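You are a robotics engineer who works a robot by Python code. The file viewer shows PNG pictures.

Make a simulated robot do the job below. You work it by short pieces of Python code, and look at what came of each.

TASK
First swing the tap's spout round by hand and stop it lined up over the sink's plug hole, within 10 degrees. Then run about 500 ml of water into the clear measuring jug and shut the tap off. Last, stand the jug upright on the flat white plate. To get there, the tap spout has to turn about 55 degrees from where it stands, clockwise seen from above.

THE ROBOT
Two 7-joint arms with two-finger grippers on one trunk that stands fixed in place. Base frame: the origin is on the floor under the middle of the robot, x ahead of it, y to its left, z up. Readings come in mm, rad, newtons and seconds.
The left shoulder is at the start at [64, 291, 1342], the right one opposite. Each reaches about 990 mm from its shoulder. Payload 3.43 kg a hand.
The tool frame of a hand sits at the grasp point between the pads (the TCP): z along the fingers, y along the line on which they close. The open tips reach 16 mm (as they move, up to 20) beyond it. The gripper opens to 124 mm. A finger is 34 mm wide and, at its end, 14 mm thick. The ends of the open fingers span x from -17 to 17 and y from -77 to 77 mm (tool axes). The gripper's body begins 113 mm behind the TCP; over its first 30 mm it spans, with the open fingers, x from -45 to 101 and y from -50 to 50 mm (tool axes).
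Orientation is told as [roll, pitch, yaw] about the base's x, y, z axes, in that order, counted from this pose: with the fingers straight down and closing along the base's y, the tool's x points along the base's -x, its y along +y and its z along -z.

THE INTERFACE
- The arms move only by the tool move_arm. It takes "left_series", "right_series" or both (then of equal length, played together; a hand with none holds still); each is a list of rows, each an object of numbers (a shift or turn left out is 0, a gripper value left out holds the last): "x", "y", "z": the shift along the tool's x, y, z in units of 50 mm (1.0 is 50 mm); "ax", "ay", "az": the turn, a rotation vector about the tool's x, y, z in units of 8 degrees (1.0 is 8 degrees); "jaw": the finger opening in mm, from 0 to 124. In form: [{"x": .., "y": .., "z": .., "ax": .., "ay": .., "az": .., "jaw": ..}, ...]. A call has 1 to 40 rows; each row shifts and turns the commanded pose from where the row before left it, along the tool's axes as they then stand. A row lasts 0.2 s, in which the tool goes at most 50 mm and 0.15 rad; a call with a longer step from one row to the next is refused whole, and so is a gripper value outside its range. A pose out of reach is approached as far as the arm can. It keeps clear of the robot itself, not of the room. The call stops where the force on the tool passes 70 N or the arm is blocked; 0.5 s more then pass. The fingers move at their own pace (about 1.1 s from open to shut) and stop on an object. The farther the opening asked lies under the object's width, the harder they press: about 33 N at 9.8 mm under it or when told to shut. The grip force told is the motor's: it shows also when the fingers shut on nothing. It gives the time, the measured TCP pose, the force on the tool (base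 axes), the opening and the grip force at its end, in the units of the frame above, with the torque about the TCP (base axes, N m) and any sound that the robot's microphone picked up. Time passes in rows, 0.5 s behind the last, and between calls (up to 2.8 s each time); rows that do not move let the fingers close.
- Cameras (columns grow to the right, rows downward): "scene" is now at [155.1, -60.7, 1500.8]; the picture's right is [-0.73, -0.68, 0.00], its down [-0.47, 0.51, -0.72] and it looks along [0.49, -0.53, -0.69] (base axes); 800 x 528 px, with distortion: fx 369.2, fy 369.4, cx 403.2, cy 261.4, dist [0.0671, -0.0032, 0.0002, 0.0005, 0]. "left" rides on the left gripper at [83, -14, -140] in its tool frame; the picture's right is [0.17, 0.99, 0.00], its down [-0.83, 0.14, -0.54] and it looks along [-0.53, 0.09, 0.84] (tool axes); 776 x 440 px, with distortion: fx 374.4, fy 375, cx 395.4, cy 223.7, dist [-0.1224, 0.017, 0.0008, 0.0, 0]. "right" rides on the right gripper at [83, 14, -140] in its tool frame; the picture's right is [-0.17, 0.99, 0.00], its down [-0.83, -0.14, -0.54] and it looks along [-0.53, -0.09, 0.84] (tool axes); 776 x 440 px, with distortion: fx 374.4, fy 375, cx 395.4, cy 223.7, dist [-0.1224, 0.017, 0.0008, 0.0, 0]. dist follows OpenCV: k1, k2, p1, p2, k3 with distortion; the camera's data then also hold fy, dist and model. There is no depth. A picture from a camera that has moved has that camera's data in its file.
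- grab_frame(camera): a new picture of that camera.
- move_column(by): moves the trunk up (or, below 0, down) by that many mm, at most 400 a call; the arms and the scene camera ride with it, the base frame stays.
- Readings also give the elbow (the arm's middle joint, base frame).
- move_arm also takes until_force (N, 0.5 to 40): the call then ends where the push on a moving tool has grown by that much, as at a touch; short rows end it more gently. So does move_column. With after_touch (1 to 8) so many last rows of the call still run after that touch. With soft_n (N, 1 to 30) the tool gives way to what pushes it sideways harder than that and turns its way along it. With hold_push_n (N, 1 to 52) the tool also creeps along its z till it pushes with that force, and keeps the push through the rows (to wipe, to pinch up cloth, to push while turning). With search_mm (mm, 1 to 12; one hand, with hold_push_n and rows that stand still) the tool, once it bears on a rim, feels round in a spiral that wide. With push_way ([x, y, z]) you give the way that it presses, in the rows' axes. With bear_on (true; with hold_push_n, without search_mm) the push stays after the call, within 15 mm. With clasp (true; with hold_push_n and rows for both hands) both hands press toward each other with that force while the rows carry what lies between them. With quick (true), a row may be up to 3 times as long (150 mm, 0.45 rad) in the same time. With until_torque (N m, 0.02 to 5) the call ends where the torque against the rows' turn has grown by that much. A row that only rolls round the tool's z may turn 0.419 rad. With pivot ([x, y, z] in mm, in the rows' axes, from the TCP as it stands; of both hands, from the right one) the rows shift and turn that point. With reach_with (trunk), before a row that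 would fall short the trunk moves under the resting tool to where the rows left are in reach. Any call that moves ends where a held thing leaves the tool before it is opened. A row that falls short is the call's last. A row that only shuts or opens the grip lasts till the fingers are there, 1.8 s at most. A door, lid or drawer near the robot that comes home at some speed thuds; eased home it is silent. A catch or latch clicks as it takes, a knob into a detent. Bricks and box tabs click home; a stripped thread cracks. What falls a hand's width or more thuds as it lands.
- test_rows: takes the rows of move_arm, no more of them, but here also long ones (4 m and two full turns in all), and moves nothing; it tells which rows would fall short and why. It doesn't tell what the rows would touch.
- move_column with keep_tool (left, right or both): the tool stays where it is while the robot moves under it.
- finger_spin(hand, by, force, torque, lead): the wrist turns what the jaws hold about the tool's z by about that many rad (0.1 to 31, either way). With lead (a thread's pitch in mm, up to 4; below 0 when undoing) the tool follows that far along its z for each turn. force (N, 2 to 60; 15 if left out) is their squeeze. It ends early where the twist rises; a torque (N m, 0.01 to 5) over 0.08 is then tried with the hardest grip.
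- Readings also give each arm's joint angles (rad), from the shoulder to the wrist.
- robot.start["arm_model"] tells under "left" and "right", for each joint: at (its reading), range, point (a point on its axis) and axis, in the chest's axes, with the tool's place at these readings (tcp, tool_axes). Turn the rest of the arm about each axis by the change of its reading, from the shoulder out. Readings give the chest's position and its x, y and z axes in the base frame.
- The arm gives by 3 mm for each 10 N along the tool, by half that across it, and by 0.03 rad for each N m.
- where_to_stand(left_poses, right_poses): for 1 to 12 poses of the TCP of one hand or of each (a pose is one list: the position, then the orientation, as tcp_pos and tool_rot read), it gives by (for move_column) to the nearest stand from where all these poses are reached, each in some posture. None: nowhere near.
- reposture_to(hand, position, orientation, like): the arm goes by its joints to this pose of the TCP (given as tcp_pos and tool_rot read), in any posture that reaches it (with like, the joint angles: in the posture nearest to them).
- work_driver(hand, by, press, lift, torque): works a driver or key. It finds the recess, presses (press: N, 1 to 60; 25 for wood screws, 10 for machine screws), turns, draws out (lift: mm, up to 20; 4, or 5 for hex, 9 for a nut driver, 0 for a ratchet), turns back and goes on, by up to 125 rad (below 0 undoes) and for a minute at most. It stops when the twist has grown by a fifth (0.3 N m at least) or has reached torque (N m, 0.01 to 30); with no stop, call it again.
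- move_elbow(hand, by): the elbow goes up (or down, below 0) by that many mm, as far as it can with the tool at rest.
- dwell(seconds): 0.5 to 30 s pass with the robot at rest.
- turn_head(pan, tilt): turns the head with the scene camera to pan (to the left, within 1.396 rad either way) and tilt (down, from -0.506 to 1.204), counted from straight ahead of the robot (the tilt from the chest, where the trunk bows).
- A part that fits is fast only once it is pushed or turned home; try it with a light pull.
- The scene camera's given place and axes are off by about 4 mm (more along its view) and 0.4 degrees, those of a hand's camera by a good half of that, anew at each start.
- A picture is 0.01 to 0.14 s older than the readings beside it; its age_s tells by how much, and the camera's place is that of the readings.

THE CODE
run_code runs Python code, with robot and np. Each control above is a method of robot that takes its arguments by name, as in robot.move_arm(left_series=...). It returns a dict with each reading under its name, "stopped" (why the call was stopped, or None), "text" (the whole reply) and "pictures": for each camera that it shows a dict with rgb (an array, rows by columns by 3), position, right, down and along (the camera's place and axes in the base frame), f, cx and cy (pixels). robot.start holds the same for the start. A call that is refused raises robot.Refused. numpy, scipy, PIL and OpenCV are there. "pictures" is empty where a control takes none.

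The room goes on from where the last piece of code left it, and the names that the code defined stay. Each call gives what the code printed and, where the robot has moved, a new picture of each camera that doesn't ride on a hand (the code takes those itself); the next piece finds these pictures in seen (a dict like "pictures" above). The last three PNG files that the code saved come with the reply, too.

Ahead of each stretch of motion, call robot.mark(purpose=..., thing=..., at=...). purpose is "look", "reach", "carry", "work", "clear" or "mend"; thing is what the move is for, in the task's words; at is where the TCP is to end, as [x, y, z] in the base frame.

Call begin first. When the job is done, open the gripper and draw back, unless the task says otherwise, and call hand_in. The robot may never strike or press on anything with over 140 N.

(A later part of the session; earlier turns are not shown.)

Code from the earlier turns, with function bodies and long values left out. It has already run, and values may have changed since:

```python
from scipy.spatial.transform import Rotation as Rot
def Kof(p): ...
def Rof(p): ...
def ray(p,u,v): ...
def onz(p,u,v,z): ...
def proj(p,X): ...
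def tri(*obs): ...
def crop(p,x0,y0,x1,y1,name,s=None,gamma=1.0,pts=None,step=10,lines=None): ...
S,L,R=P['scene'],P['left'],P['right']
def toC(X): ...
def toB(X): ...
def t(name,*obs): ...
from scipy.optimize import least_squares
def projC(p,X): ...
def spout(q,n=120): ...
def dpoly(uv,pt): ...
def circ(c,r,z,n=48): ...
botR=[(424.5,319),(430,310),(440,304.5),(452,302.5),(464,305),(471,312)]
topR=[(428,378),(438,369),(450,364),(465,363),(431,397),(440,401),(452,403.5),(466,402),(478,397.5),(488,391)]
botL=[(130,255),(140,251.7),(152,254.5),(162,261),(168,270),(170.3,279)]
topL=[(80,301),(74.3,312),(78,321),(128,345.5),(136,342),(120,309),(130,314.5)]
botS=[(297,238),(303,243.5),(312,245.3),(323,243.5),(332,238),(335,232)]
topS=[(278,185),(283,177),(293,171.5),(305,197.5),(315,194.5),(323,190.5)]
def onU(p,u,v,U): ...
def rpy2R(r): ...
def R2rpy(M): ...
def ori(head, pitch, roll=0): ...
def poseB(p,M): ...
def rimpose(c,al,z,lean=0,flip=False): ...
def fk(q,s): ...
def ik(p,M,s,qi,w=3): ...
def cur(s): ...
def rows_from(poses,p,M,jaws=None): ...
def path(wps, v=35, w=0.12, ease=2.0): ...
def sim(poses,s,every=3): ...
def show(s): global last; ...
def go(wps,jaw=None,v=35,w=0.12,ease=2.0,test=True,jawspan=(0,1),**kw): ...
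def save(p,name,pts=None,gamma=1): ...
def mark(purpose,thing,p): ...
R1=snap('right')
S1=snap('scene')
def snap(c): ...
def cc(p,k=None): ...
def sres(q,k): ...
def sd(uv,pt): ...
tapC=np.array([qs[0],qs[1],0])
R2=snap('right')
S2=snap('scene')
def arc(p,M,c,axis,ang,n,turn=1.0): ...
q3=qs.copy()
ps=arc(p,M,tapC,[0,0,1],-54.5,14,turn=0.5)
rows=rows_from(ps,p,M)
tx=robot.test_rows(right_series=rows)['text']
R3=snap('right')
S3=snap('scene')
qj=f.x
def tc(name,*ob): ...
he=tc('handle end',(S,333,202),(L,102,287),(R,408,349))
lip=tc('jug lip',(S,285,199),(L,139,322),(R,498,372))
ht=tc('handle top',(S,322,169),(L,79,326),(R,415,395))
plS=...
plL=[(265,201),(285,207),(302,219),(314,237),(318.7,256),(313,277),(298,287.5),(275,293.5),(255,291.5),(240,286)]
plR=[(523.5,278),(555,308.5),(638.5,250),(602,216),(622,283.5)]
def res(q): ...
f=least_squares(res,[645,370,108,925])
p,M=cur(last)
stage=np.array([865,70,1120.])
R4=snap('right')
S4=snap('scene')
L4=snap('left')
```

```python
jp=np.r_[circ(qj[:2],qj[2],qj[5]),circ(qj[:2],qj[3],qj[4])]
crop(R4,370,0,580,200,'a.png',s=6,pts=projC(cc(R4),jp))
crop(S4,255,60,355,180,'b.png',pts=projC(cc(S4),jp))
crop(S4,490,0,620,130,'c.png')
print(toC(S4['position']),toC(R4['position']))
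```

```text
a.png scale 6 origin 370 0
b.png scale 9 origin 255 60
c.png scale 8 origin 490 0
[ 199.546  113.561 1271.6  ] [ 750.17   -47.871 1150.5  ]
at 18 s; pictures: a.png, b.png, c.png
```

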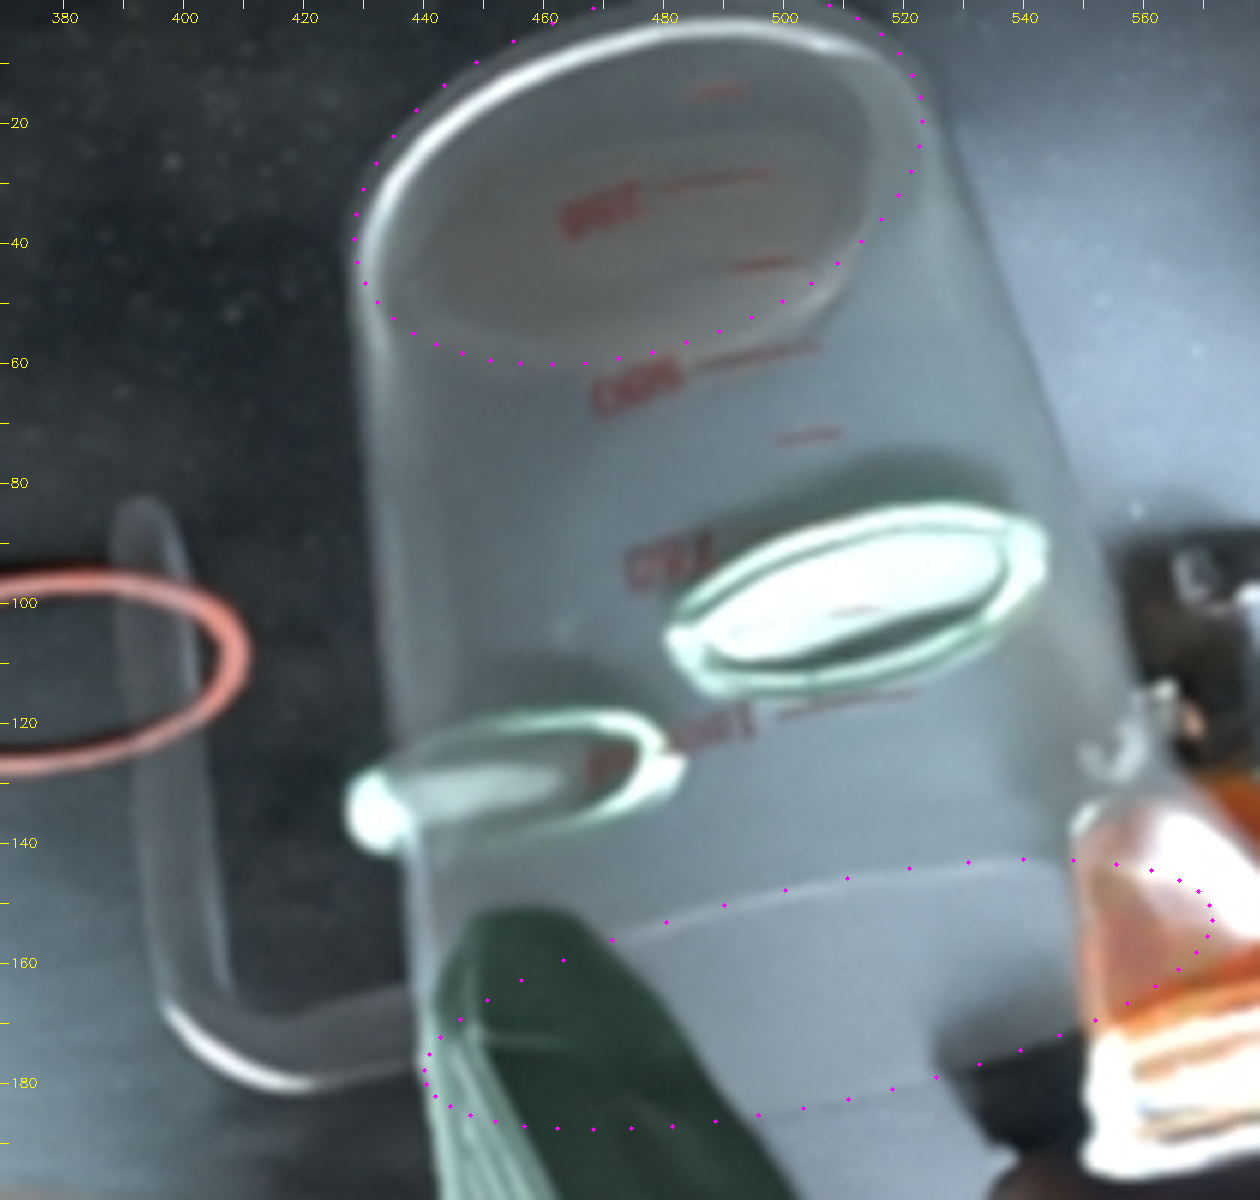

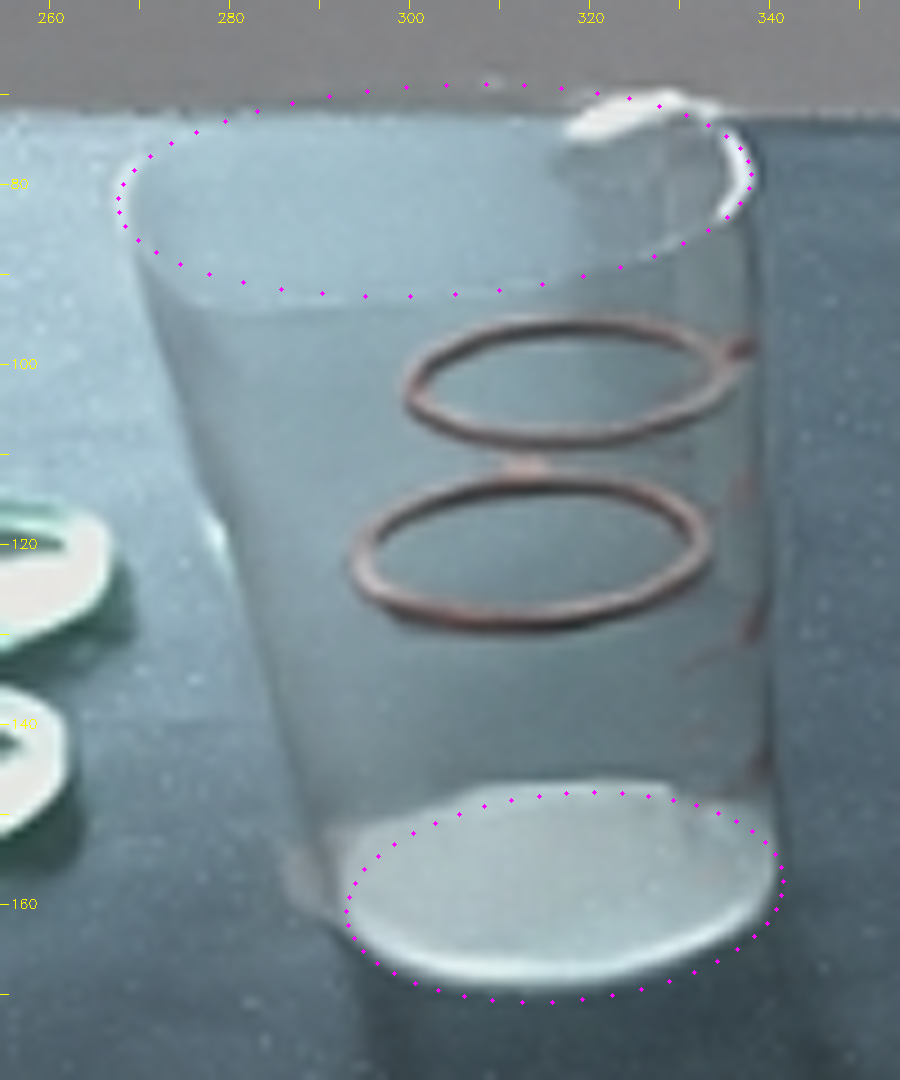

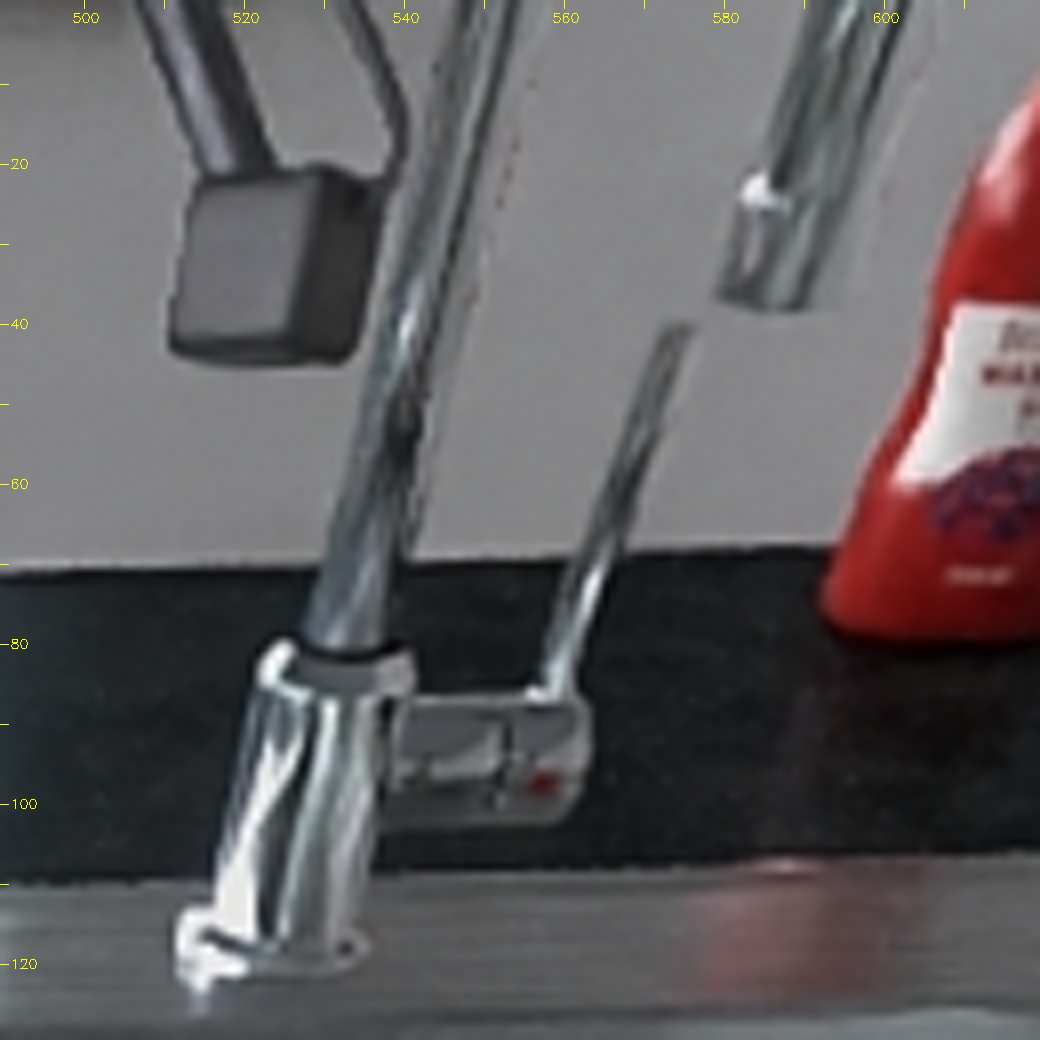

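```python
def rayC(p,u,v):
    o,d=ray(cc(p),u,v);return toC(o),toC(d)
jc=np.r_[qj[:2],0]
he=tc('handle end',(S,333,202),(L,102,287),(R,408,349),(R4,393.5,85))
tc('handle top',(S4,333,71),(R4,408,178))
az=np.radians(-26);er=np.array([np.cos(az),np.sin(az),0]);et=np.array([-np.sin(az),np.cos(az),0])
for n,uv in [('end',(393.5,82.5)),('out',(389,110)),('in',(402.5,110)),('out',(392.5,140)),('in',(405.5,140)),('out',(395,160)),('in',(408,160)),('under',(420,169)),('top',(420,181.5)),('wall',(433.5,110)),('wall',(438,155))]:
    o,d=rayC(R4,*uv);X=o+d*((jc-o)@et)/(d@et);print(n,'r %.1f z %.1f'%((X-jc)@er,X[2]))
def rj(h): return qj[2]+(qj[3]-qj[2])*h/(qj[4]-qj[5])
def onjug(p,uv,c,zb,far=False):
    o,d=rayC(p,*uv);ts=np.arange(50,1400,.1);X=o+ts[:,None]*d;g=np.linalg.norm(X[:,:2]-c[:2],axis=1)-rj(X[:,2]-zb);i=np.where(g<0)[0];X=X[i[-1 if far else 0]]
    return round(np.degrees(np.arctan2(X[1]-c[1],X[0]-c[0])),1),round(X[2]-zb,1)
for n,uv in [(125,(489,14.5)),(250,(490,29)),(375,(497,43.5)),(500,(496,58.5)),(625,(504,72)),(1000,(511,116.5))]: print(n,onjug(R4,uv,jc,qj[5]))
tc('levertip',(S1,519.3,139),(R,114.3,317),(R1,441.3,41.5),(R2,409.3,49),(R3,303.5,77),(S4,574.5,40))
tc('reddot',(S1,509.6,178.5),(R,155.5,268.3),(S4,557.3,97.3))
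tc('drain',(S1,488.7,283.7),(L,30.5,63.5),(R,267.6,150.2),(S4,529.5,228))
print('spout tip',onU(cc(S4),586,37,880))
G=jc+er*93+[0,0,990];MG=ori(64,45)
p,M=cur(last)
ps=path([(p,M),(G-60*MG[:,2],MG),(G,MG)]);sim(ps,last);print(robot.test_rows(right_series=rows_from(ps,p,M))['text'])
def held(c,h,z,pit=45): return np.array([c[0]+93*np.sin(np.radians(h)),c[1]-93*np.cos(np.radians(h)),z]),ori(h,pit)
ps2=ps+path([(G,MG),held(jc,64,1020),held([870,-90],35,1020),held([870,-170],25,920),held([870,-199],20,822)]);sim(ps2,last);print(len(ps2),robot.test_rows(right_series=rows_from(ps2,p,M))['text'])
```

```text
handle end C [979.9 225.  943.3] B [ 852.  -533.8  943.3] [2.0, 1.7, 0.7, 2.1]
handle top C [ 976.3  224.  1045.1] B [ 848.8 -531.9 1045.1] [0.1, 0.1]
end r 92.2 z 938.8
out r 101.1 z 968.3
in r 86.9 z 972.3
out r 101.6 z 1001.7
in r 88.3 z 1005.1
out r 101.8 z 1023.2
in r 88.6 z 1026.3
under r 78.0 z 1038.0
top r 79.8 z 1050.4
wall r 55.7 z 981.0
wall r 58.5 z 1028.1
125 (np.float64(-132.0), np.float64(19.8))
250 (np.float64(-129.0), np.float64(35.8))
375 (np.float64(-131.9), np.float64(51.9))
500 (np.float64(-127.4), np.float64(66.9))
625 (np.float64(-131.2), np.float64(81.0))
1000 (np.float64(-127.7), np.float64(122.2))
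levertip C [1070.4 -264.  1067.3] B [ 570.2 -943.6 1067.3] [0.4, 0.6, 0.6, 1.2, 1.6, 0.0]
reddot C [1051.6 -255.9  963.2] B [ 562.6 -924.5  963.2] [0.2, 0.4, 0.4]
drain C [ 862.2 -197.2  743.1] B [ 470.2 -749.1  743.1] [0.8, 2.6, 1.3, 2.9]
spout tip [ 880.    -198.308 1115.932]
0 [ 868.   76. 1114.] q [ 2.64  1.35 -1.38  1.7  -1.35 -0.01  1.81] err 0.0 elb [ 614. -317. 1177.] wr [ 760.  -69. 1279.] cam [ 750.  -58. 1141.]
3 [ 925.  136. 1075.] q [ 2.54  1.18 -1.45  1.39 -1.2   0.06  1.58] err 0.0 elb [ 640. -257. 1183.] wr [ 834.  -16. 1245.] cam [ 821.   -9. 1107.]
6 [ 969.  202. 1017.] q [ 2.43  0.98 -1.52  1.06 -1.06  0.17  1.39] err 0.0 elb [ 660. -178. 1177.] wr [ 893.   46. 1190.] cam [ 879.   49. 1052.]
8 [979. 225. 990.] q [ 2.38  0.92 -1.53  0.98 -1.    0.18  1.37] err 0.0 elb [ 664. -154. 1168.] wr [ 903.   69. 1163.] cam [ 889.   72. 1025.]
every row is in reach
0 [ 868.   76. 1114.] q [ 2.64  1.35 -1.38  1.7  -1.35 -0.01  1.81] err 0.0 elb [ 614. -317. 1177.] wr [ 760.  -69. 1279.] cam [ 750.  -58. 1141.]
3 [ 925.  136. 1075.] q [ 2.54  1.18 -1.45  1.39 -1.2   0.06  1.58] err 0.0 elb [ 640. -257. 1183.] wr [ 834.  -16. 1245.] cam [ 821.   -9. 1107.]
6 [ 969.  202. 1017.] q [ 2.43  0.98 -1.52  1.06 -1.06  0.17  1.39] err 0.0 elb [ 660. -178. 1177.] wr [ 893.   46. 1190.] cam [ 879.   49. 1052.]
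9 [ 979.  225. 1001.] q [ 2.4   0.92 -1.54  0.97 -1.02  0.19  1.37] err 0.0 elb [ 663. -151. 1174.] wr [ 903.   69. 1174.] cam [ 889.   72. 1036.]
12 [ 970.  158. 1020.] q [ 2.44  1.1  -1.5   1.23 -1.07  0.03  1.55] err 0.0 elb [ 653. -221. 1172.] wr [ 871.   16. 1193.] cam [ 857.   21. 1055.]
15 [ 956.   59. 1020.] q [ 2.46  1.32 -1.47  1.45 -1.13 -0.03  1.62] err 0.0 elb [ 624. -303. 1158.] wr [ 842.  -72. 1193.] cam [ 829.  -65. 1055.]
18 [ 942.  -40. 1020.] q [ 2.49  1.52 -1.45  1.57 -1.19 -0.04  1.63] err 0.0 elb [ 585. -367. 1142.] wr [ 816. -159. 1193.] cam [ 804. -152. 1055.]
21 [ 927. -139. 1020.] q [ 2.53  1.7  -1.4   1.63 -1.27 -0.05  1.6 ] err 0.0 elb [ 540. -415. 1124.] wr [ 790. -244. 1193.] cam [ 778. -235. 1055.]
24 [ 915. -221.  977.] q [ 2.52  1.87 -1.47  1.69 -1.19 -0.1   1.6 ] err 0.0 elb [ 489. -454. 1101.] wr [ 764. -306. 1151.] cam [ 754. -296. 1013.]
27 [ 906. -268.  890.] q [ 2.52  2.01 -1.71  1.73 -0.94 -0.16  1.58] err 0.0 elb [ 448. -475. 1080.] wr [ 747. -336. 1063.] cam [ 739. -325.  925.]
30 [ 902. -286.  822.] q [ 2.54  2.05 -1.92  1.72 -0.74 -0.2   1.55] err 0.0 elb [ 434. -479. 1066.] wr [ 739. -346.  995.] cam [ 731. -334.  857.]
31 every row is in reach
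at 18 s; pictures: scene
```

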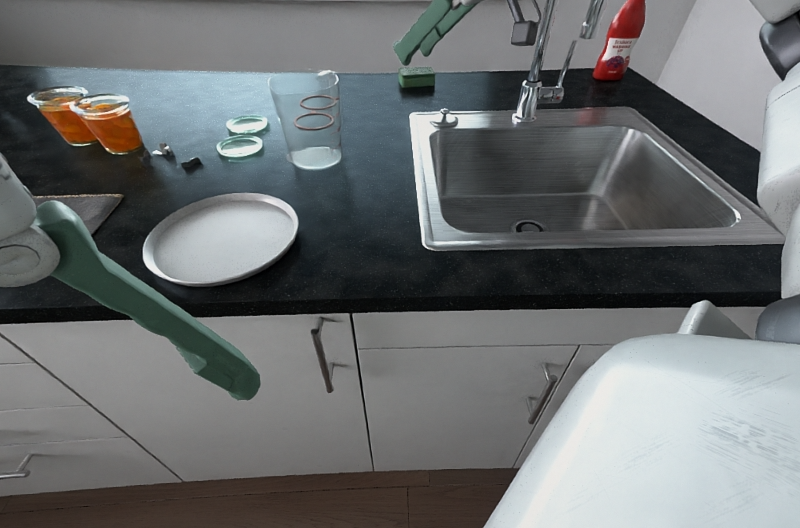

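```python
p,M=cur(last)
for uv in [(322.5,226),(339,272),(337,179),(355,222)]:
    o,d=rayC(R4,*uv);o=M.T@(o-p);d=M.T@d;print(uv,(o+d*(-21.2-o[1])/d[1]).round(0),(o+d*(13-o[0])/d[0]).round(0),(o+d*(-13-o[0])/d[0]).round(0))
G=jc+er*94.7+[0,0,988];MG=ori(64,45)
mark('reach',"clear measuring jug",G)
go([(G-62*MG[:,2],MG)],jaw=28,v=30)
R5=snap('right');S5=snap('scene')
hp=np.array([jc+er*r+[0,0,z] for r in (88,101.5) for z in np.arange(945,1035,8)])
save(R5,'a.png',pts=projC(cc(R5),np.r_[jp,hp]))
```

```text
(322.5, 226) [ 14. -21. -28.] [ 13. -22. -26.] [-13. -36.  18.]
(339, 272) [ -9. -21. -26.] [ 13. -12. -53.] [-13. -23. -21.]
(337, 179) [ 14. -21.  11.] [ 13. -22.  13.] [-13. -36.  71.]
(355, 222) [-17. -21.  24.] [ 13. -10. -27.] [-13. -20.  17.]
8 rows
t 19.5 stopped None | C [ 960.2  186.3 1030.8] head 64.0 pitch 45.3 ytilt -0.0 F [ 0.07  0.07 -0.1 ] T [0.01 0.01 0.04] w 29.4 0.1 elb [ 658. -194. 1182.] q [2.456, 1.023, -1.499, 1.117, -1.108, 0.157, 1.4] chest [90.8, 0.9, 1136.0]
{"right joints allow a turn about the tool's z of": [1.745, -4.712]}
a.png scale 2 origin 0 0
at 19 s; pictures: scene, a.png
```

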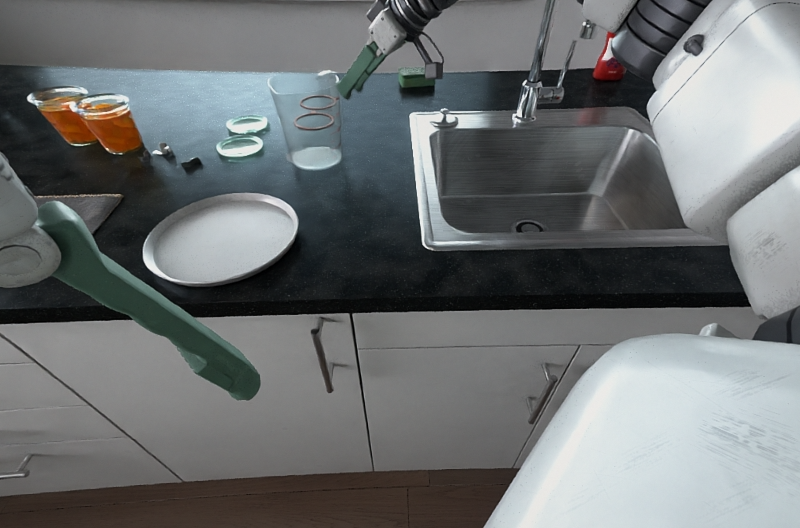

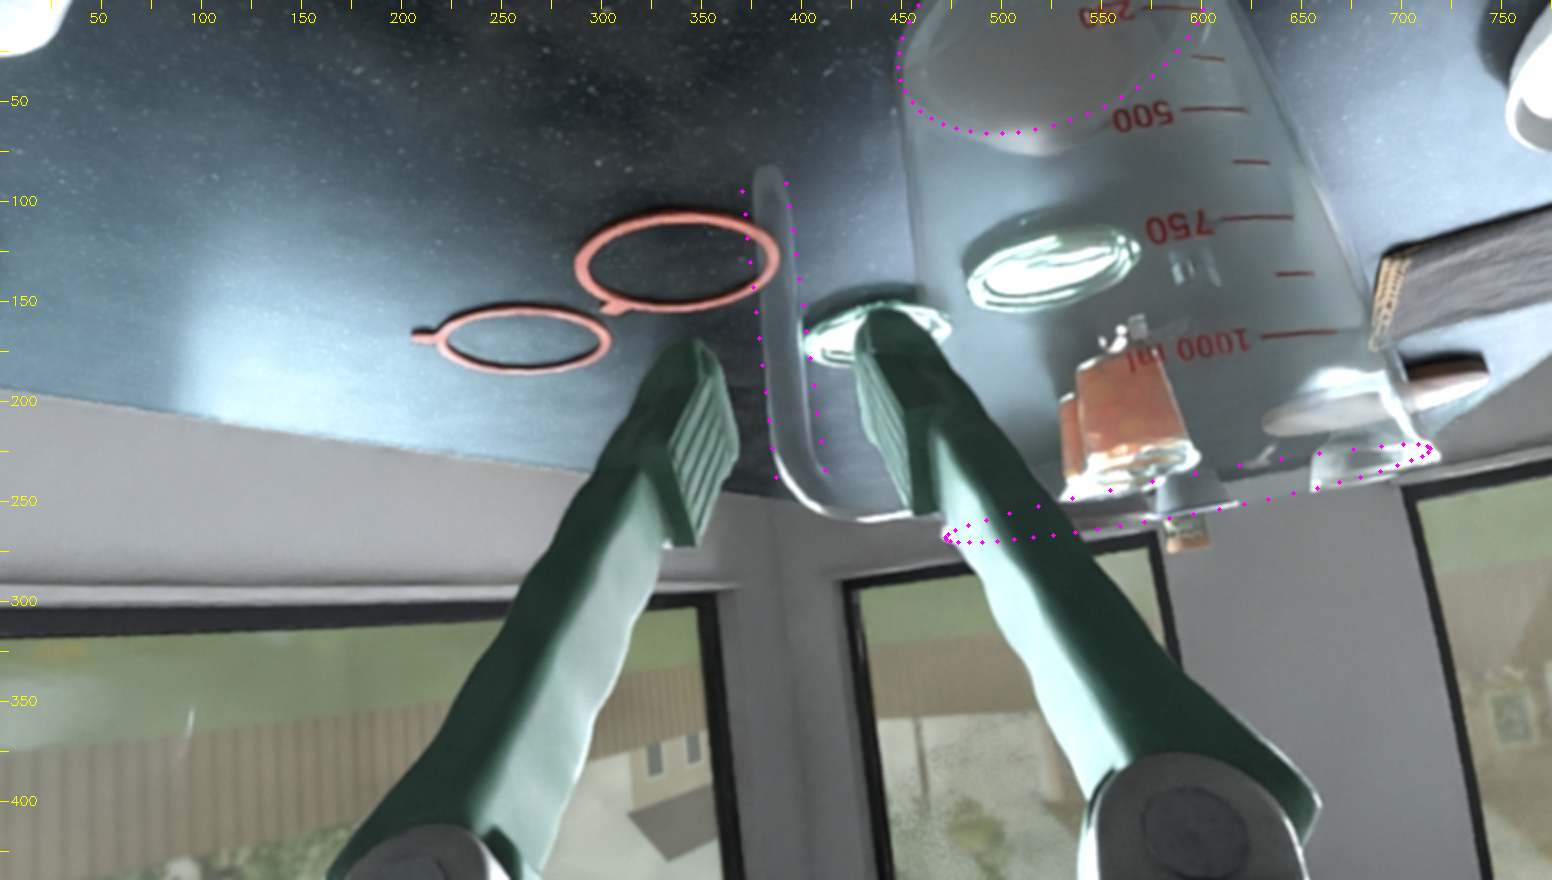

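```python
print(robot.grab_frame(camera='left')['text'])
for n,uv in [(250,(580,3.5)),(375,(603,28.5)),(500,(606,54.3)),(625,(624,80.5)),(750,(628,108)),(875,(646,136)),(1000,(648,166.5))]: print(n,onjug(R5,uv,jc,qj[5]))
tc('handle end',(S,333,202),(L,102,287),(R,408,349),(R4,393.5,85),(R5,383,86))
G2=G+5*MG[:,2]
mark('reach',"clear measuring jug",G2)
go([(G2,MG)],v=18)
R6=snap('right');save(R6,'a.png',pts=projC(cc(R6),np.r_[jp,hp]))
if np.linalg.norm(last['right_ft_force'])<2.5:
    show(robot.move_arm(right_series=[{'jaw':0}]))
R7=snap('right');save(R7,'b.png',pts=projC(cc(R7),np.r_[jp,hp]));sG=last
```

```text
taken
250 (np.float64(-125.4), np.float64(36.3))
375 (np.float64(-132.7), np.float64(51.8))
500 (np.float64(-127.5), np.float64(67.4))
625 (np.float64(-131.4), np.float64(81.6))
750 (np.float64(-127.4), np.float64(95.7))
875 (np.float64(-131.1), np.float64(109.1))
1000 (np.float64(-126.3), np.float64(122.6))
handle end C [980.1 224.9 942.5] B [ 852.1 -534.   942.5] [2.4, 2.1, 0.6, 1.6, 2.4]
6 rows
t 20.9 stopped None | C [982.6 226.  985.1] head 64.0 pitch 45.3 ytilt 0.1 F [-0.    0.28  0.  ] T [0.04 0.   0.02] w 29.4 0.1 elb [ 665. -148. 1163.] q [2.363, 0.909, -1.511, 0.953, -1.009, 0.178, 1.351] chest [90.7, 0.9, 1136.0]
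{"right joints allow a turn about the tool's z of": [1.92, -4.887]}
a.png scale 2 origin 0 0
t 21.7 stopped None | C [982.4 226.5 984.9] head 64.2 pitch 44.7 ytilt 0.2 F [0.57 0.71 0.4 ] T [-0.01 -0.06 -0.04] w 9.4 32.5 elb [ 668. -149. 1161.] q [2.358, 0.916, -1.506, 0.965, -1.0, 0.176, 1.354] chest [90.8, 0.9, 1136.0]
{'left_mean force': [0.15, -0.01, -0.29], 'right_mean force': [0.03, 0.03, 0.1], "right joints allow a turn about the tool's z of": [1.92, -4.887]}
b.png scale 2 origin 0 0
at 22 s; pictures: scene, a.png, b.png
```

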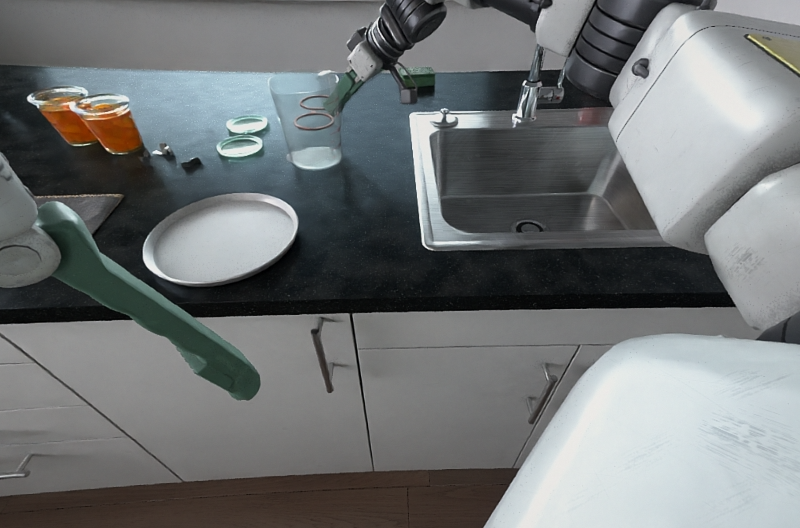

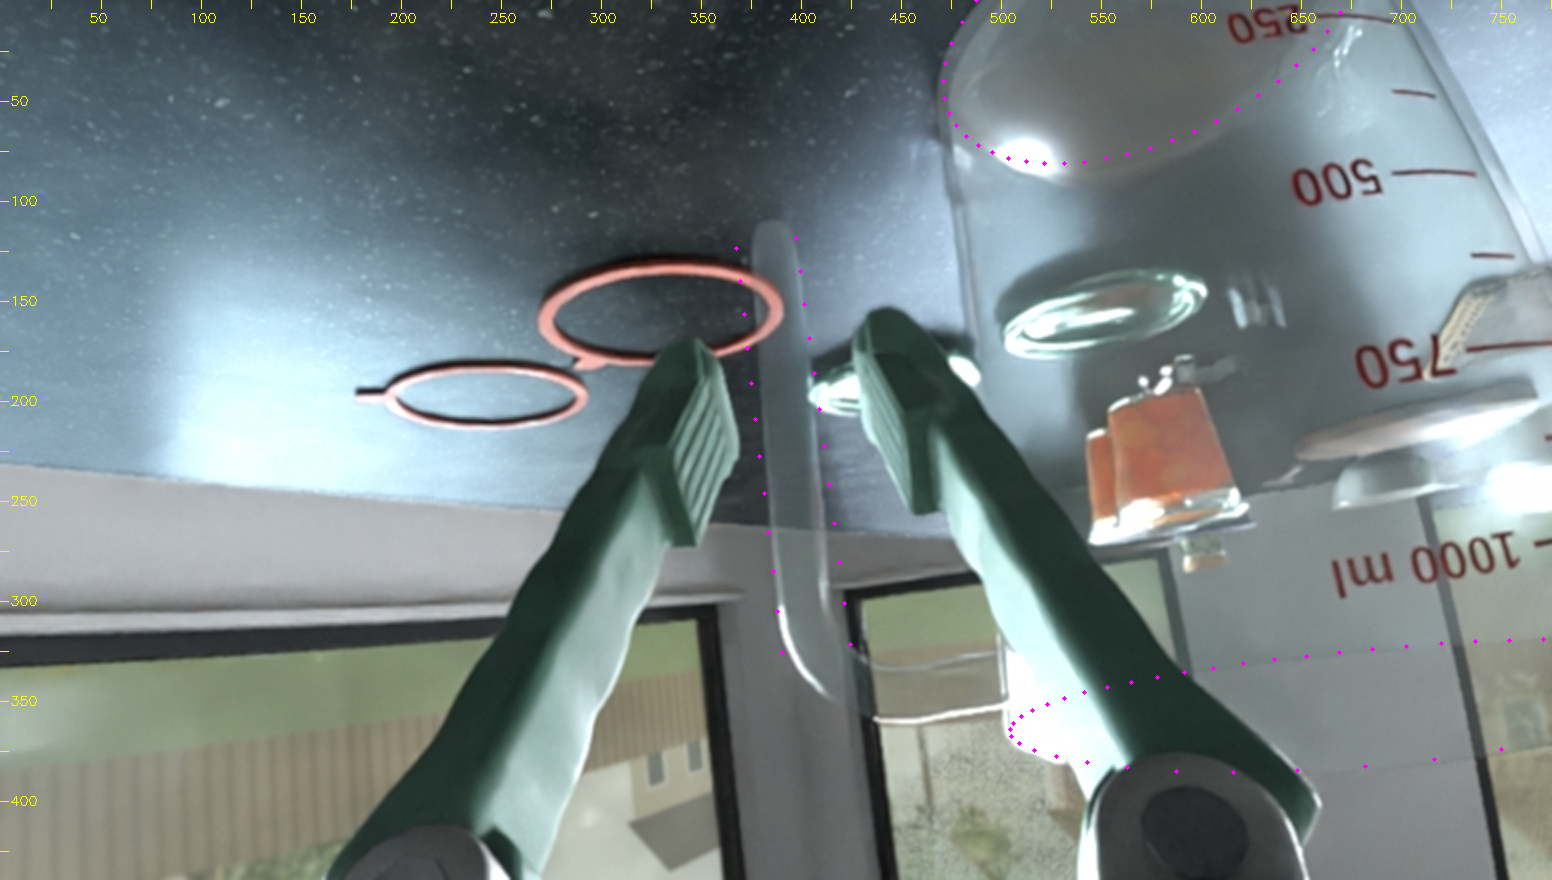

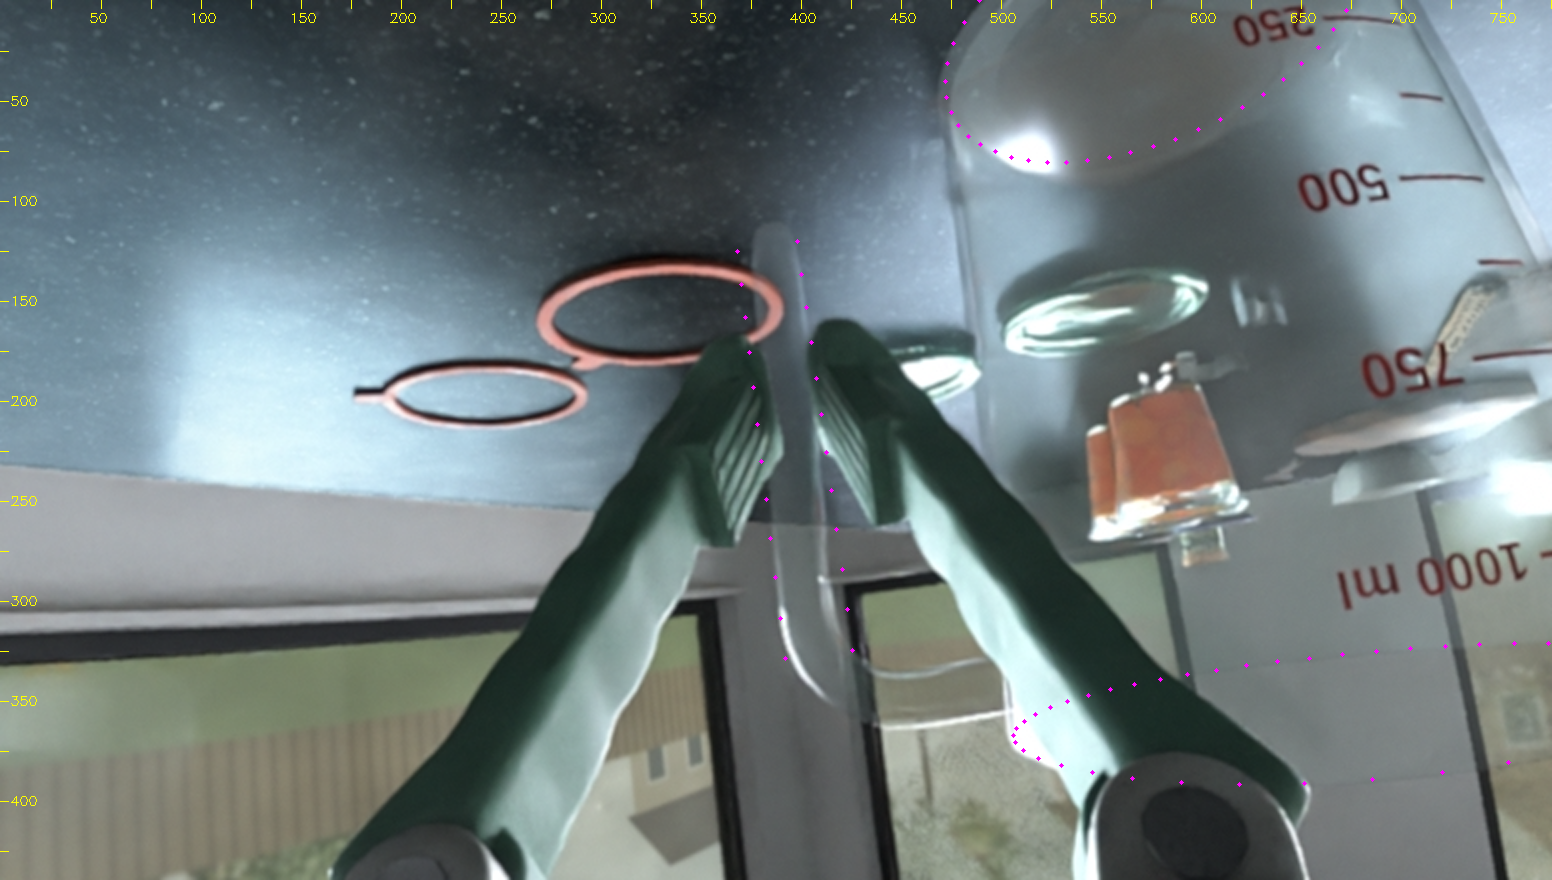

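```python
p2=np.array([960.3,-354.5,1157.5]);M2=ori(31.7,18)
for uv in [(635,171),(644,178.5),(657,170),(648,162),(664,152)]:
    o,d=rayC(S2,*uv);o=M2.T@(o-p2);d=M2.T@d;print(uv,(o+d*(14-o[1])/d[1]).round(0))
pG,MGm=cur(sG)
def box(x,y,z,n=4): return np.array([[a,b,c] for a in np.linspace(*x,n) for b in np.linspace(*y,n) for c in np.linspace(*z,n)])
def cyl(r,zs): return np.array([[r*np.cos(a),r*np.sin(a),z] for a in np.linspace(0,6.283,16) for z in zs])
HAND={'fing':np.r_[box((-17,17),(-30,30),(-30,20)),box((-17,17),(-50,50),(-113,-80))],'body':box((-48,30),(-45,45),(-190,-113)),'wrist':cyl(58,np.arange(-295,-190,20)),'cam':box((65,118),(-7,35),(-172,-124))}
JUG=(np.r_[circ(qj[:2],49,qj[5],16),circ(qj[:2],55,985,16),circ(qj[:2],65,qj[4],16)]-pG)@MGm
jb=MGm.T@(np.r_[qj[:2],qj[5]]-pG)
ZF=735
def clear_counter(X):
    d=np.abs(X[:,:2]-[843,-201])-[188-40,229-40];sdf=np.linalg.norm(np.maximum(d,0),axis=1)+np.minimum(d.max(1),0)-40
    dz=X[:,2]-909
    return np.where(sdf>0,dz,np.where(dz>0,np.hypot(dz,sdf),-sdf)).min()
SP=spout(q3,15)
def clear_sp(X): return np.linalg.norm(X[:,None]-SP[None],axis=2).min()-13
def check(ps,jug=True,s=None):
    s=s or last;q=np.array(s['right_joint angles'])
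    for i,(a,B) in enumerate(ps):
        parts=dict(HAND)
        if jug: parts['jug']=JUG
        q,e=ik(a,B,s,q);pts=fk(q,s)[2];fa=np.r_[np.linspace(pts[3],pts[4],8),np.linspace(pts[4],pts[5],4)]
        cs={k:clear_counter(a+v@B.T) for k,v in parts.items()};ss={k:clear_sp(a+v@B.T) for k,v in parts.items()}
        cs['arm']=clear_counter(fa)-65;ss['arm']=clear_sp(fa)-65
        k1=min(cs,key=cs.get);k2=min(ss,key=ss.get)
        print(i,np.round(a),'counter %s %.0f | spout %s %.0f | err %.1f'%(k1,cs[k1],k2,ss[k2],e),q.round(1))
def held(c,h,zb):
    B=Rot.from_euler('z',h-64.2,degrees=True).as_matrix()@MGm;return np.r_[c[0],c[1],zb]-B@jb,B
W=[held(jc,64.2,935),held([850,110],55,942),held([805,-55],42,930),held([825,-110],35,840),held([872,-193],25,780),held([875,-199],25,757)]
ps=path([(pG,MGm)]+W,v=40);check(ps);print(robot.test_rows(right_series=rows_from(ps,pG,MGm))['text'])
```

```text
(635, 171) [  92.   14. -131.]
(644, 178.5) [ 105.   14. -150.]
(657, 170) [  85.   14. -170.]
(648, 162) [  72.   14. -152.]
(664, 152) [  51.   14. -177.]
0 [982. 226. 997.] counter jug 12 | spout arm 101 | err 0.0 [ 2.4  0.9 -1.5  0.9 -1.   0.2  1.3]
1 [ 979.  214. 1015.] counter jug 29 | spout arm 97 | err 0.0 [ 2.4  0.9 -1.5  1.  -1.1  0.1  1.4]
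2 [ 967.  178. 1017.] counter jug 31 | spout arm 77 | err 0.0 [ 2.4  1.1 -1.5  1.2 -1.1  0.1  1.5]
3 [ 956.  142. 1018.] counter jug 32 | spout arm 64 | err 0.0 [ 2.4  1.2 -1.5  1.3 -1.1  0.1  1.5]
4 [ 945.  106. 1019.] counter jug 33 | spout arm 54 | err 0.0 [ 2.4  1.2 -1.4  1.4 -1.1  0.1  1.5]
5 [ 934.   70. 1019.] counter jug 33 | spout arm 45 | err 0.0 [ 2.4  1.3 -1.4  1.5 -1.1  0.   1.6]
6 [ 922.   34. 1019.] counter jug 33 | spout arm 33 | err 0.0 [ 2.4  1.4 -1.4  1.6 -1.1  0.   1.6]
7 [ 908.   -1. 1018.] counter jug 32 | spout arm 25 | err 0.0 [ 2.5  1.5 -1.4  1.7 -1.2  0.   1.6]
8 [ 894.  -36. 1016.] counter jug 30 | spout wrist 24 | err 0.0 [ 2.5  1.6 -1.4  1.7 -1.2  0.   1.7]
9 [ 881.  -72. 1013.] counter jug 28 | spout body 28 | err 0.0 [ 2.5  1.7 -1.4  1.8 -1.2 -0.   1.7]
10 [ 872. -108. 1009.] counter jug 31 | spout body 13 | err 0.0 [ 2.5  1.8 -1.4  1.8 -1.2 -0.   1.7]
11 [ 872. -141.  994.] counter jug 50 | spout body 4 | err 0.0 [ 2.5  1.8 -1.4  1.8 -1.2 -0.   1.7]
12 [ 875. -159.  962.] counter jug 65 | spout body 37 | err 0.0 [ 2.5  1.9 -1.5  1.9 -1.1 -0.   1.6]
13 [ 880. -177.  929.] counter cam 65 | spout body 63 | err 0.0 [ 2.4  1.9 -1.6  1.8 -1.  -0.1  1.6]
14 [ 887. -204.  904.] counter cam 52 | spout body 88 | err 0.0 [ 2.4  2.  -1.7  1.8 -0.9 -0.1  1.6]
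15 [ 898. -236.  888.] counter cam 50 | spout body 102 | err 0.0 [ 2.4  2.  -1.7  1.8 -0.9 -0.1  1.5]
16 [ 910. -267.  870.] counter cam 56 | spout body 119 | err 0.0 [ 2.4  2.  -1.7  1.7 -0.8 -0.1  1.5]
17 [ 917. -282.  846.] counter cam 56 | spout jug 127 | err 0.0 [ 2.4  2.  -1.8  1.7 -0.7 -0.1  1.5]
18 [ 918. -284.  834.] counter wrist 51 | spout jug 130 | err 0.0 [ 2.4  2.  -1.9  1.6 -0.7 -0.1  1.5]
every row is in reach
at 22 s; pictures: scene
```

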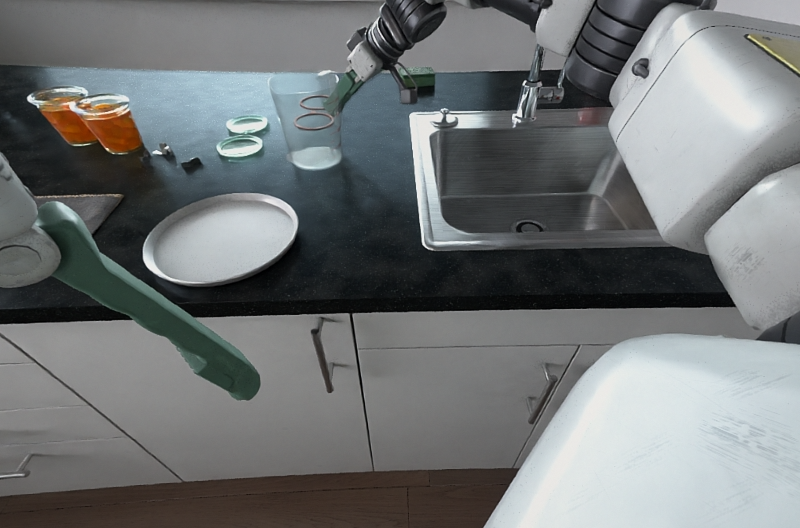

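```python
W=[held(jc,64.2,932),held([815,120],48,940),held([770,-50],34,928),held([805,-95],30,850),held([868,-188],25,785),held([875,-199],25,757)]
ps=path([(pG,MGm)]+W,v=40);check(ps);print(robot.test_rows(right_series=rows_from(ps,pG,MGm))['text'])
```

```text
0 [982. 226. 998.] counter jug 12 | spout arm 102 | err 0.0 [ 2.4  0.9 -1.5  0.9 -1.   0.2  1.3]
1 [ 975.  215. 1012.] counter jug 26 | spout arm 97 | err 0.0 [ 2.4  1.  -1.5  1.1 -1.   0.1  1.4]
2 [ 954.  181. 1015.] counter jug 29 | spout arm 84 | err 0.0 [ 2.4  1.1 -1.5  1.3 -1.1  0.   1.6]
3 [ 934.  147. 1016.] counter jug 30 | spout arm 81 | err 0.0 [ 2.4  1.2 -1.4  1.4 -1.1 -0.   1.7]
4 [ 915.  113. 1017.] counter jug 31 | spout arm 84 | err 0.0 [ 2.4  1.3 -1.4  1.6 -1.1 -0.1  1.7]
5 [ 897.   78. 1017.] counter jug 31 | spout arm 89 | err 0.0 [ 2.4  1.4 -1.4  1.7 -1.2 -0.1  1.8]
6 [ 880.   42. 1017.] counter jug 31 | spout arm 86 | err 0.0 [ 2.4  1.5 -1.4  1.8 -1.2 -0.1  1.9]
7 [ 865.    5. 1016.] counter jug 30 | spout arm 84 | err 0.0 [ 2.5  1.6 -1.4  1.9 -1.2 -0.1  1.9]
8 [ 851.  -32. 1014.] counter jug 29 | spout fing 82 | err 0.0 [ 2.5  1.7 -1.4  2.  -1.2 -0.1  1.9]
9 [ 838.  -69. 1012.] counter jug 26 | spout fing 66 | err 0.0 [ 2.5  1.7 -1.4  2.  -1.3 -0.1  1.9]
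10 [ 828. -107. 1008.] counter jug 25 | spout body 54 | err 0.0 [ 2.5  1.8 -1.3  2.1 -1.3 -0.1  1.9]
11 [ 829. -141.  994.] counter jug 42 | spout body 52 | err 0.0 [ 2.5  1.9 -1.4  2.1 -1.3 -0.1  1.9]
12 [ 841. -157.  960.] counter jug 57 | spout body 59 | err 0.0 [ 2.5  1.9 -1.5  2.  -1.1 -0.2  1.8]
13 [ 855. -175.  928.] counter cam 40 | spout body 81 | err 0.0 [ 2.5  2.  -1.6  2.  -1.  -0.2  1.8]
14 [ 871. -204.  907.] counter cam 38 | spout body 95 | err 0.0 [ 2.5  2.  -1.6  1.9 -1.  -0.2  1.7]
15 [ 889. -236.  891.] counter cam 40 | spout body 105 | err 0.0 [ 2.4  2.  -1.7  1.8 -0.9 -0.1  1.6]
16 [ 906. -265.  871.] counter cam 51 | spout body 119 | err 0.0 [ 2.4  2.  -1.7  1.7 -0.8 -0.1  1.6]
17 [ 915. -280.  846.] counter cam 57 | spout jug 128 | err 0.0 [ 2.5  2.  -1.8  1.7 -0.8 -0.1  1.5]
18 [ 918. -284.  834.] counter wrist 51 | spout jug 130 | err 0.0 [ 2.5  2.  -1.9  1.6 -0.7 -0.1  1.5]
every row is in reach
at 22 s; pictures: scene
```

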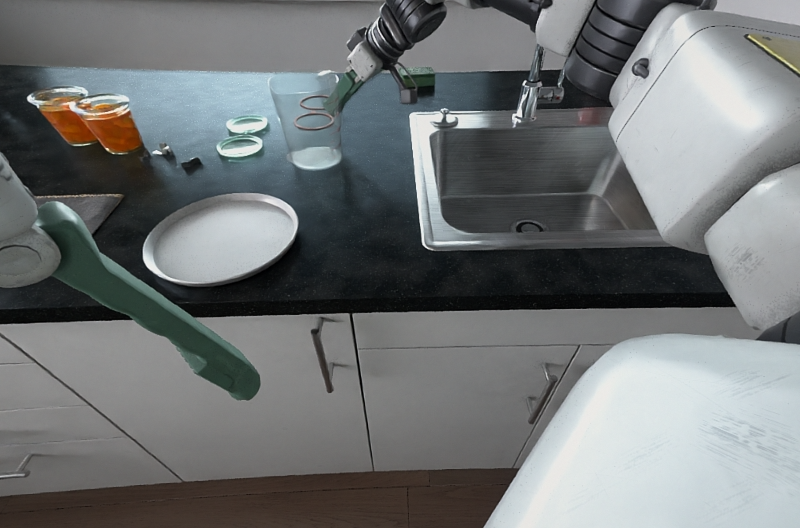

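```python
W[-1]=held([875,-199],25,760)
mark('carry',"clear measuring jug",held([875,-199],25,738)[0])
go(W,v=38)
show(robot.dwell(seconds=1.5));tare=last
R8=snap('right');S8=snap('scene')
p,M=cur(last)
save(R8,'a.png',pts=projC(cc(R8),p+((jp-pG)@MGm)@M.T))
crop(S8,460,100,700,260,'b.png',pts=projC(cc(S8),p+((jp-pG)@MGm)@M.T))
```

```text
20 rows
t 26.9 stopped None | C [ 919.9 -283.2  839.1] head 24.7 pitch 44.8 ytilt 0.1 F [-1.34  1.2  -0.9 ] T [-0.13 -0.06  0.  ] w 9.4 32.6 elb [ 454. -476. 1107.] q [2.302, 1.981, -1.784, 1.646, -0.651, -0.045, 1.555] chest [92.0, 0.5, 1134.4]
{"right joints allow a turn about the tool's z of": [1.571, -4.887]}
t 28.4 stopped None | C [ 920.4 -284.9  839.7] head 24.7 pitch 44.8 ytilt 0.1 F [ 0.   0.  -1.5] T [-0.09 -0.05  0.  ] w 9.4 32.9 elb [ 453. -474. 1104.] q [2.302, 1.979, -1.785, 1.646, -0.649, -0.045, 1.555] chest [92.0, 0.5, 1134.3]
{'left_mean force': [0.09, -0.04, -0.03], 'right_mean force': [-0.06, 0.12, -1.7]}
a.png scale 2 origin 0 0
b.png scale 5 origin 460 100
at 28 s; pictures: scene, a.png, b.png
```

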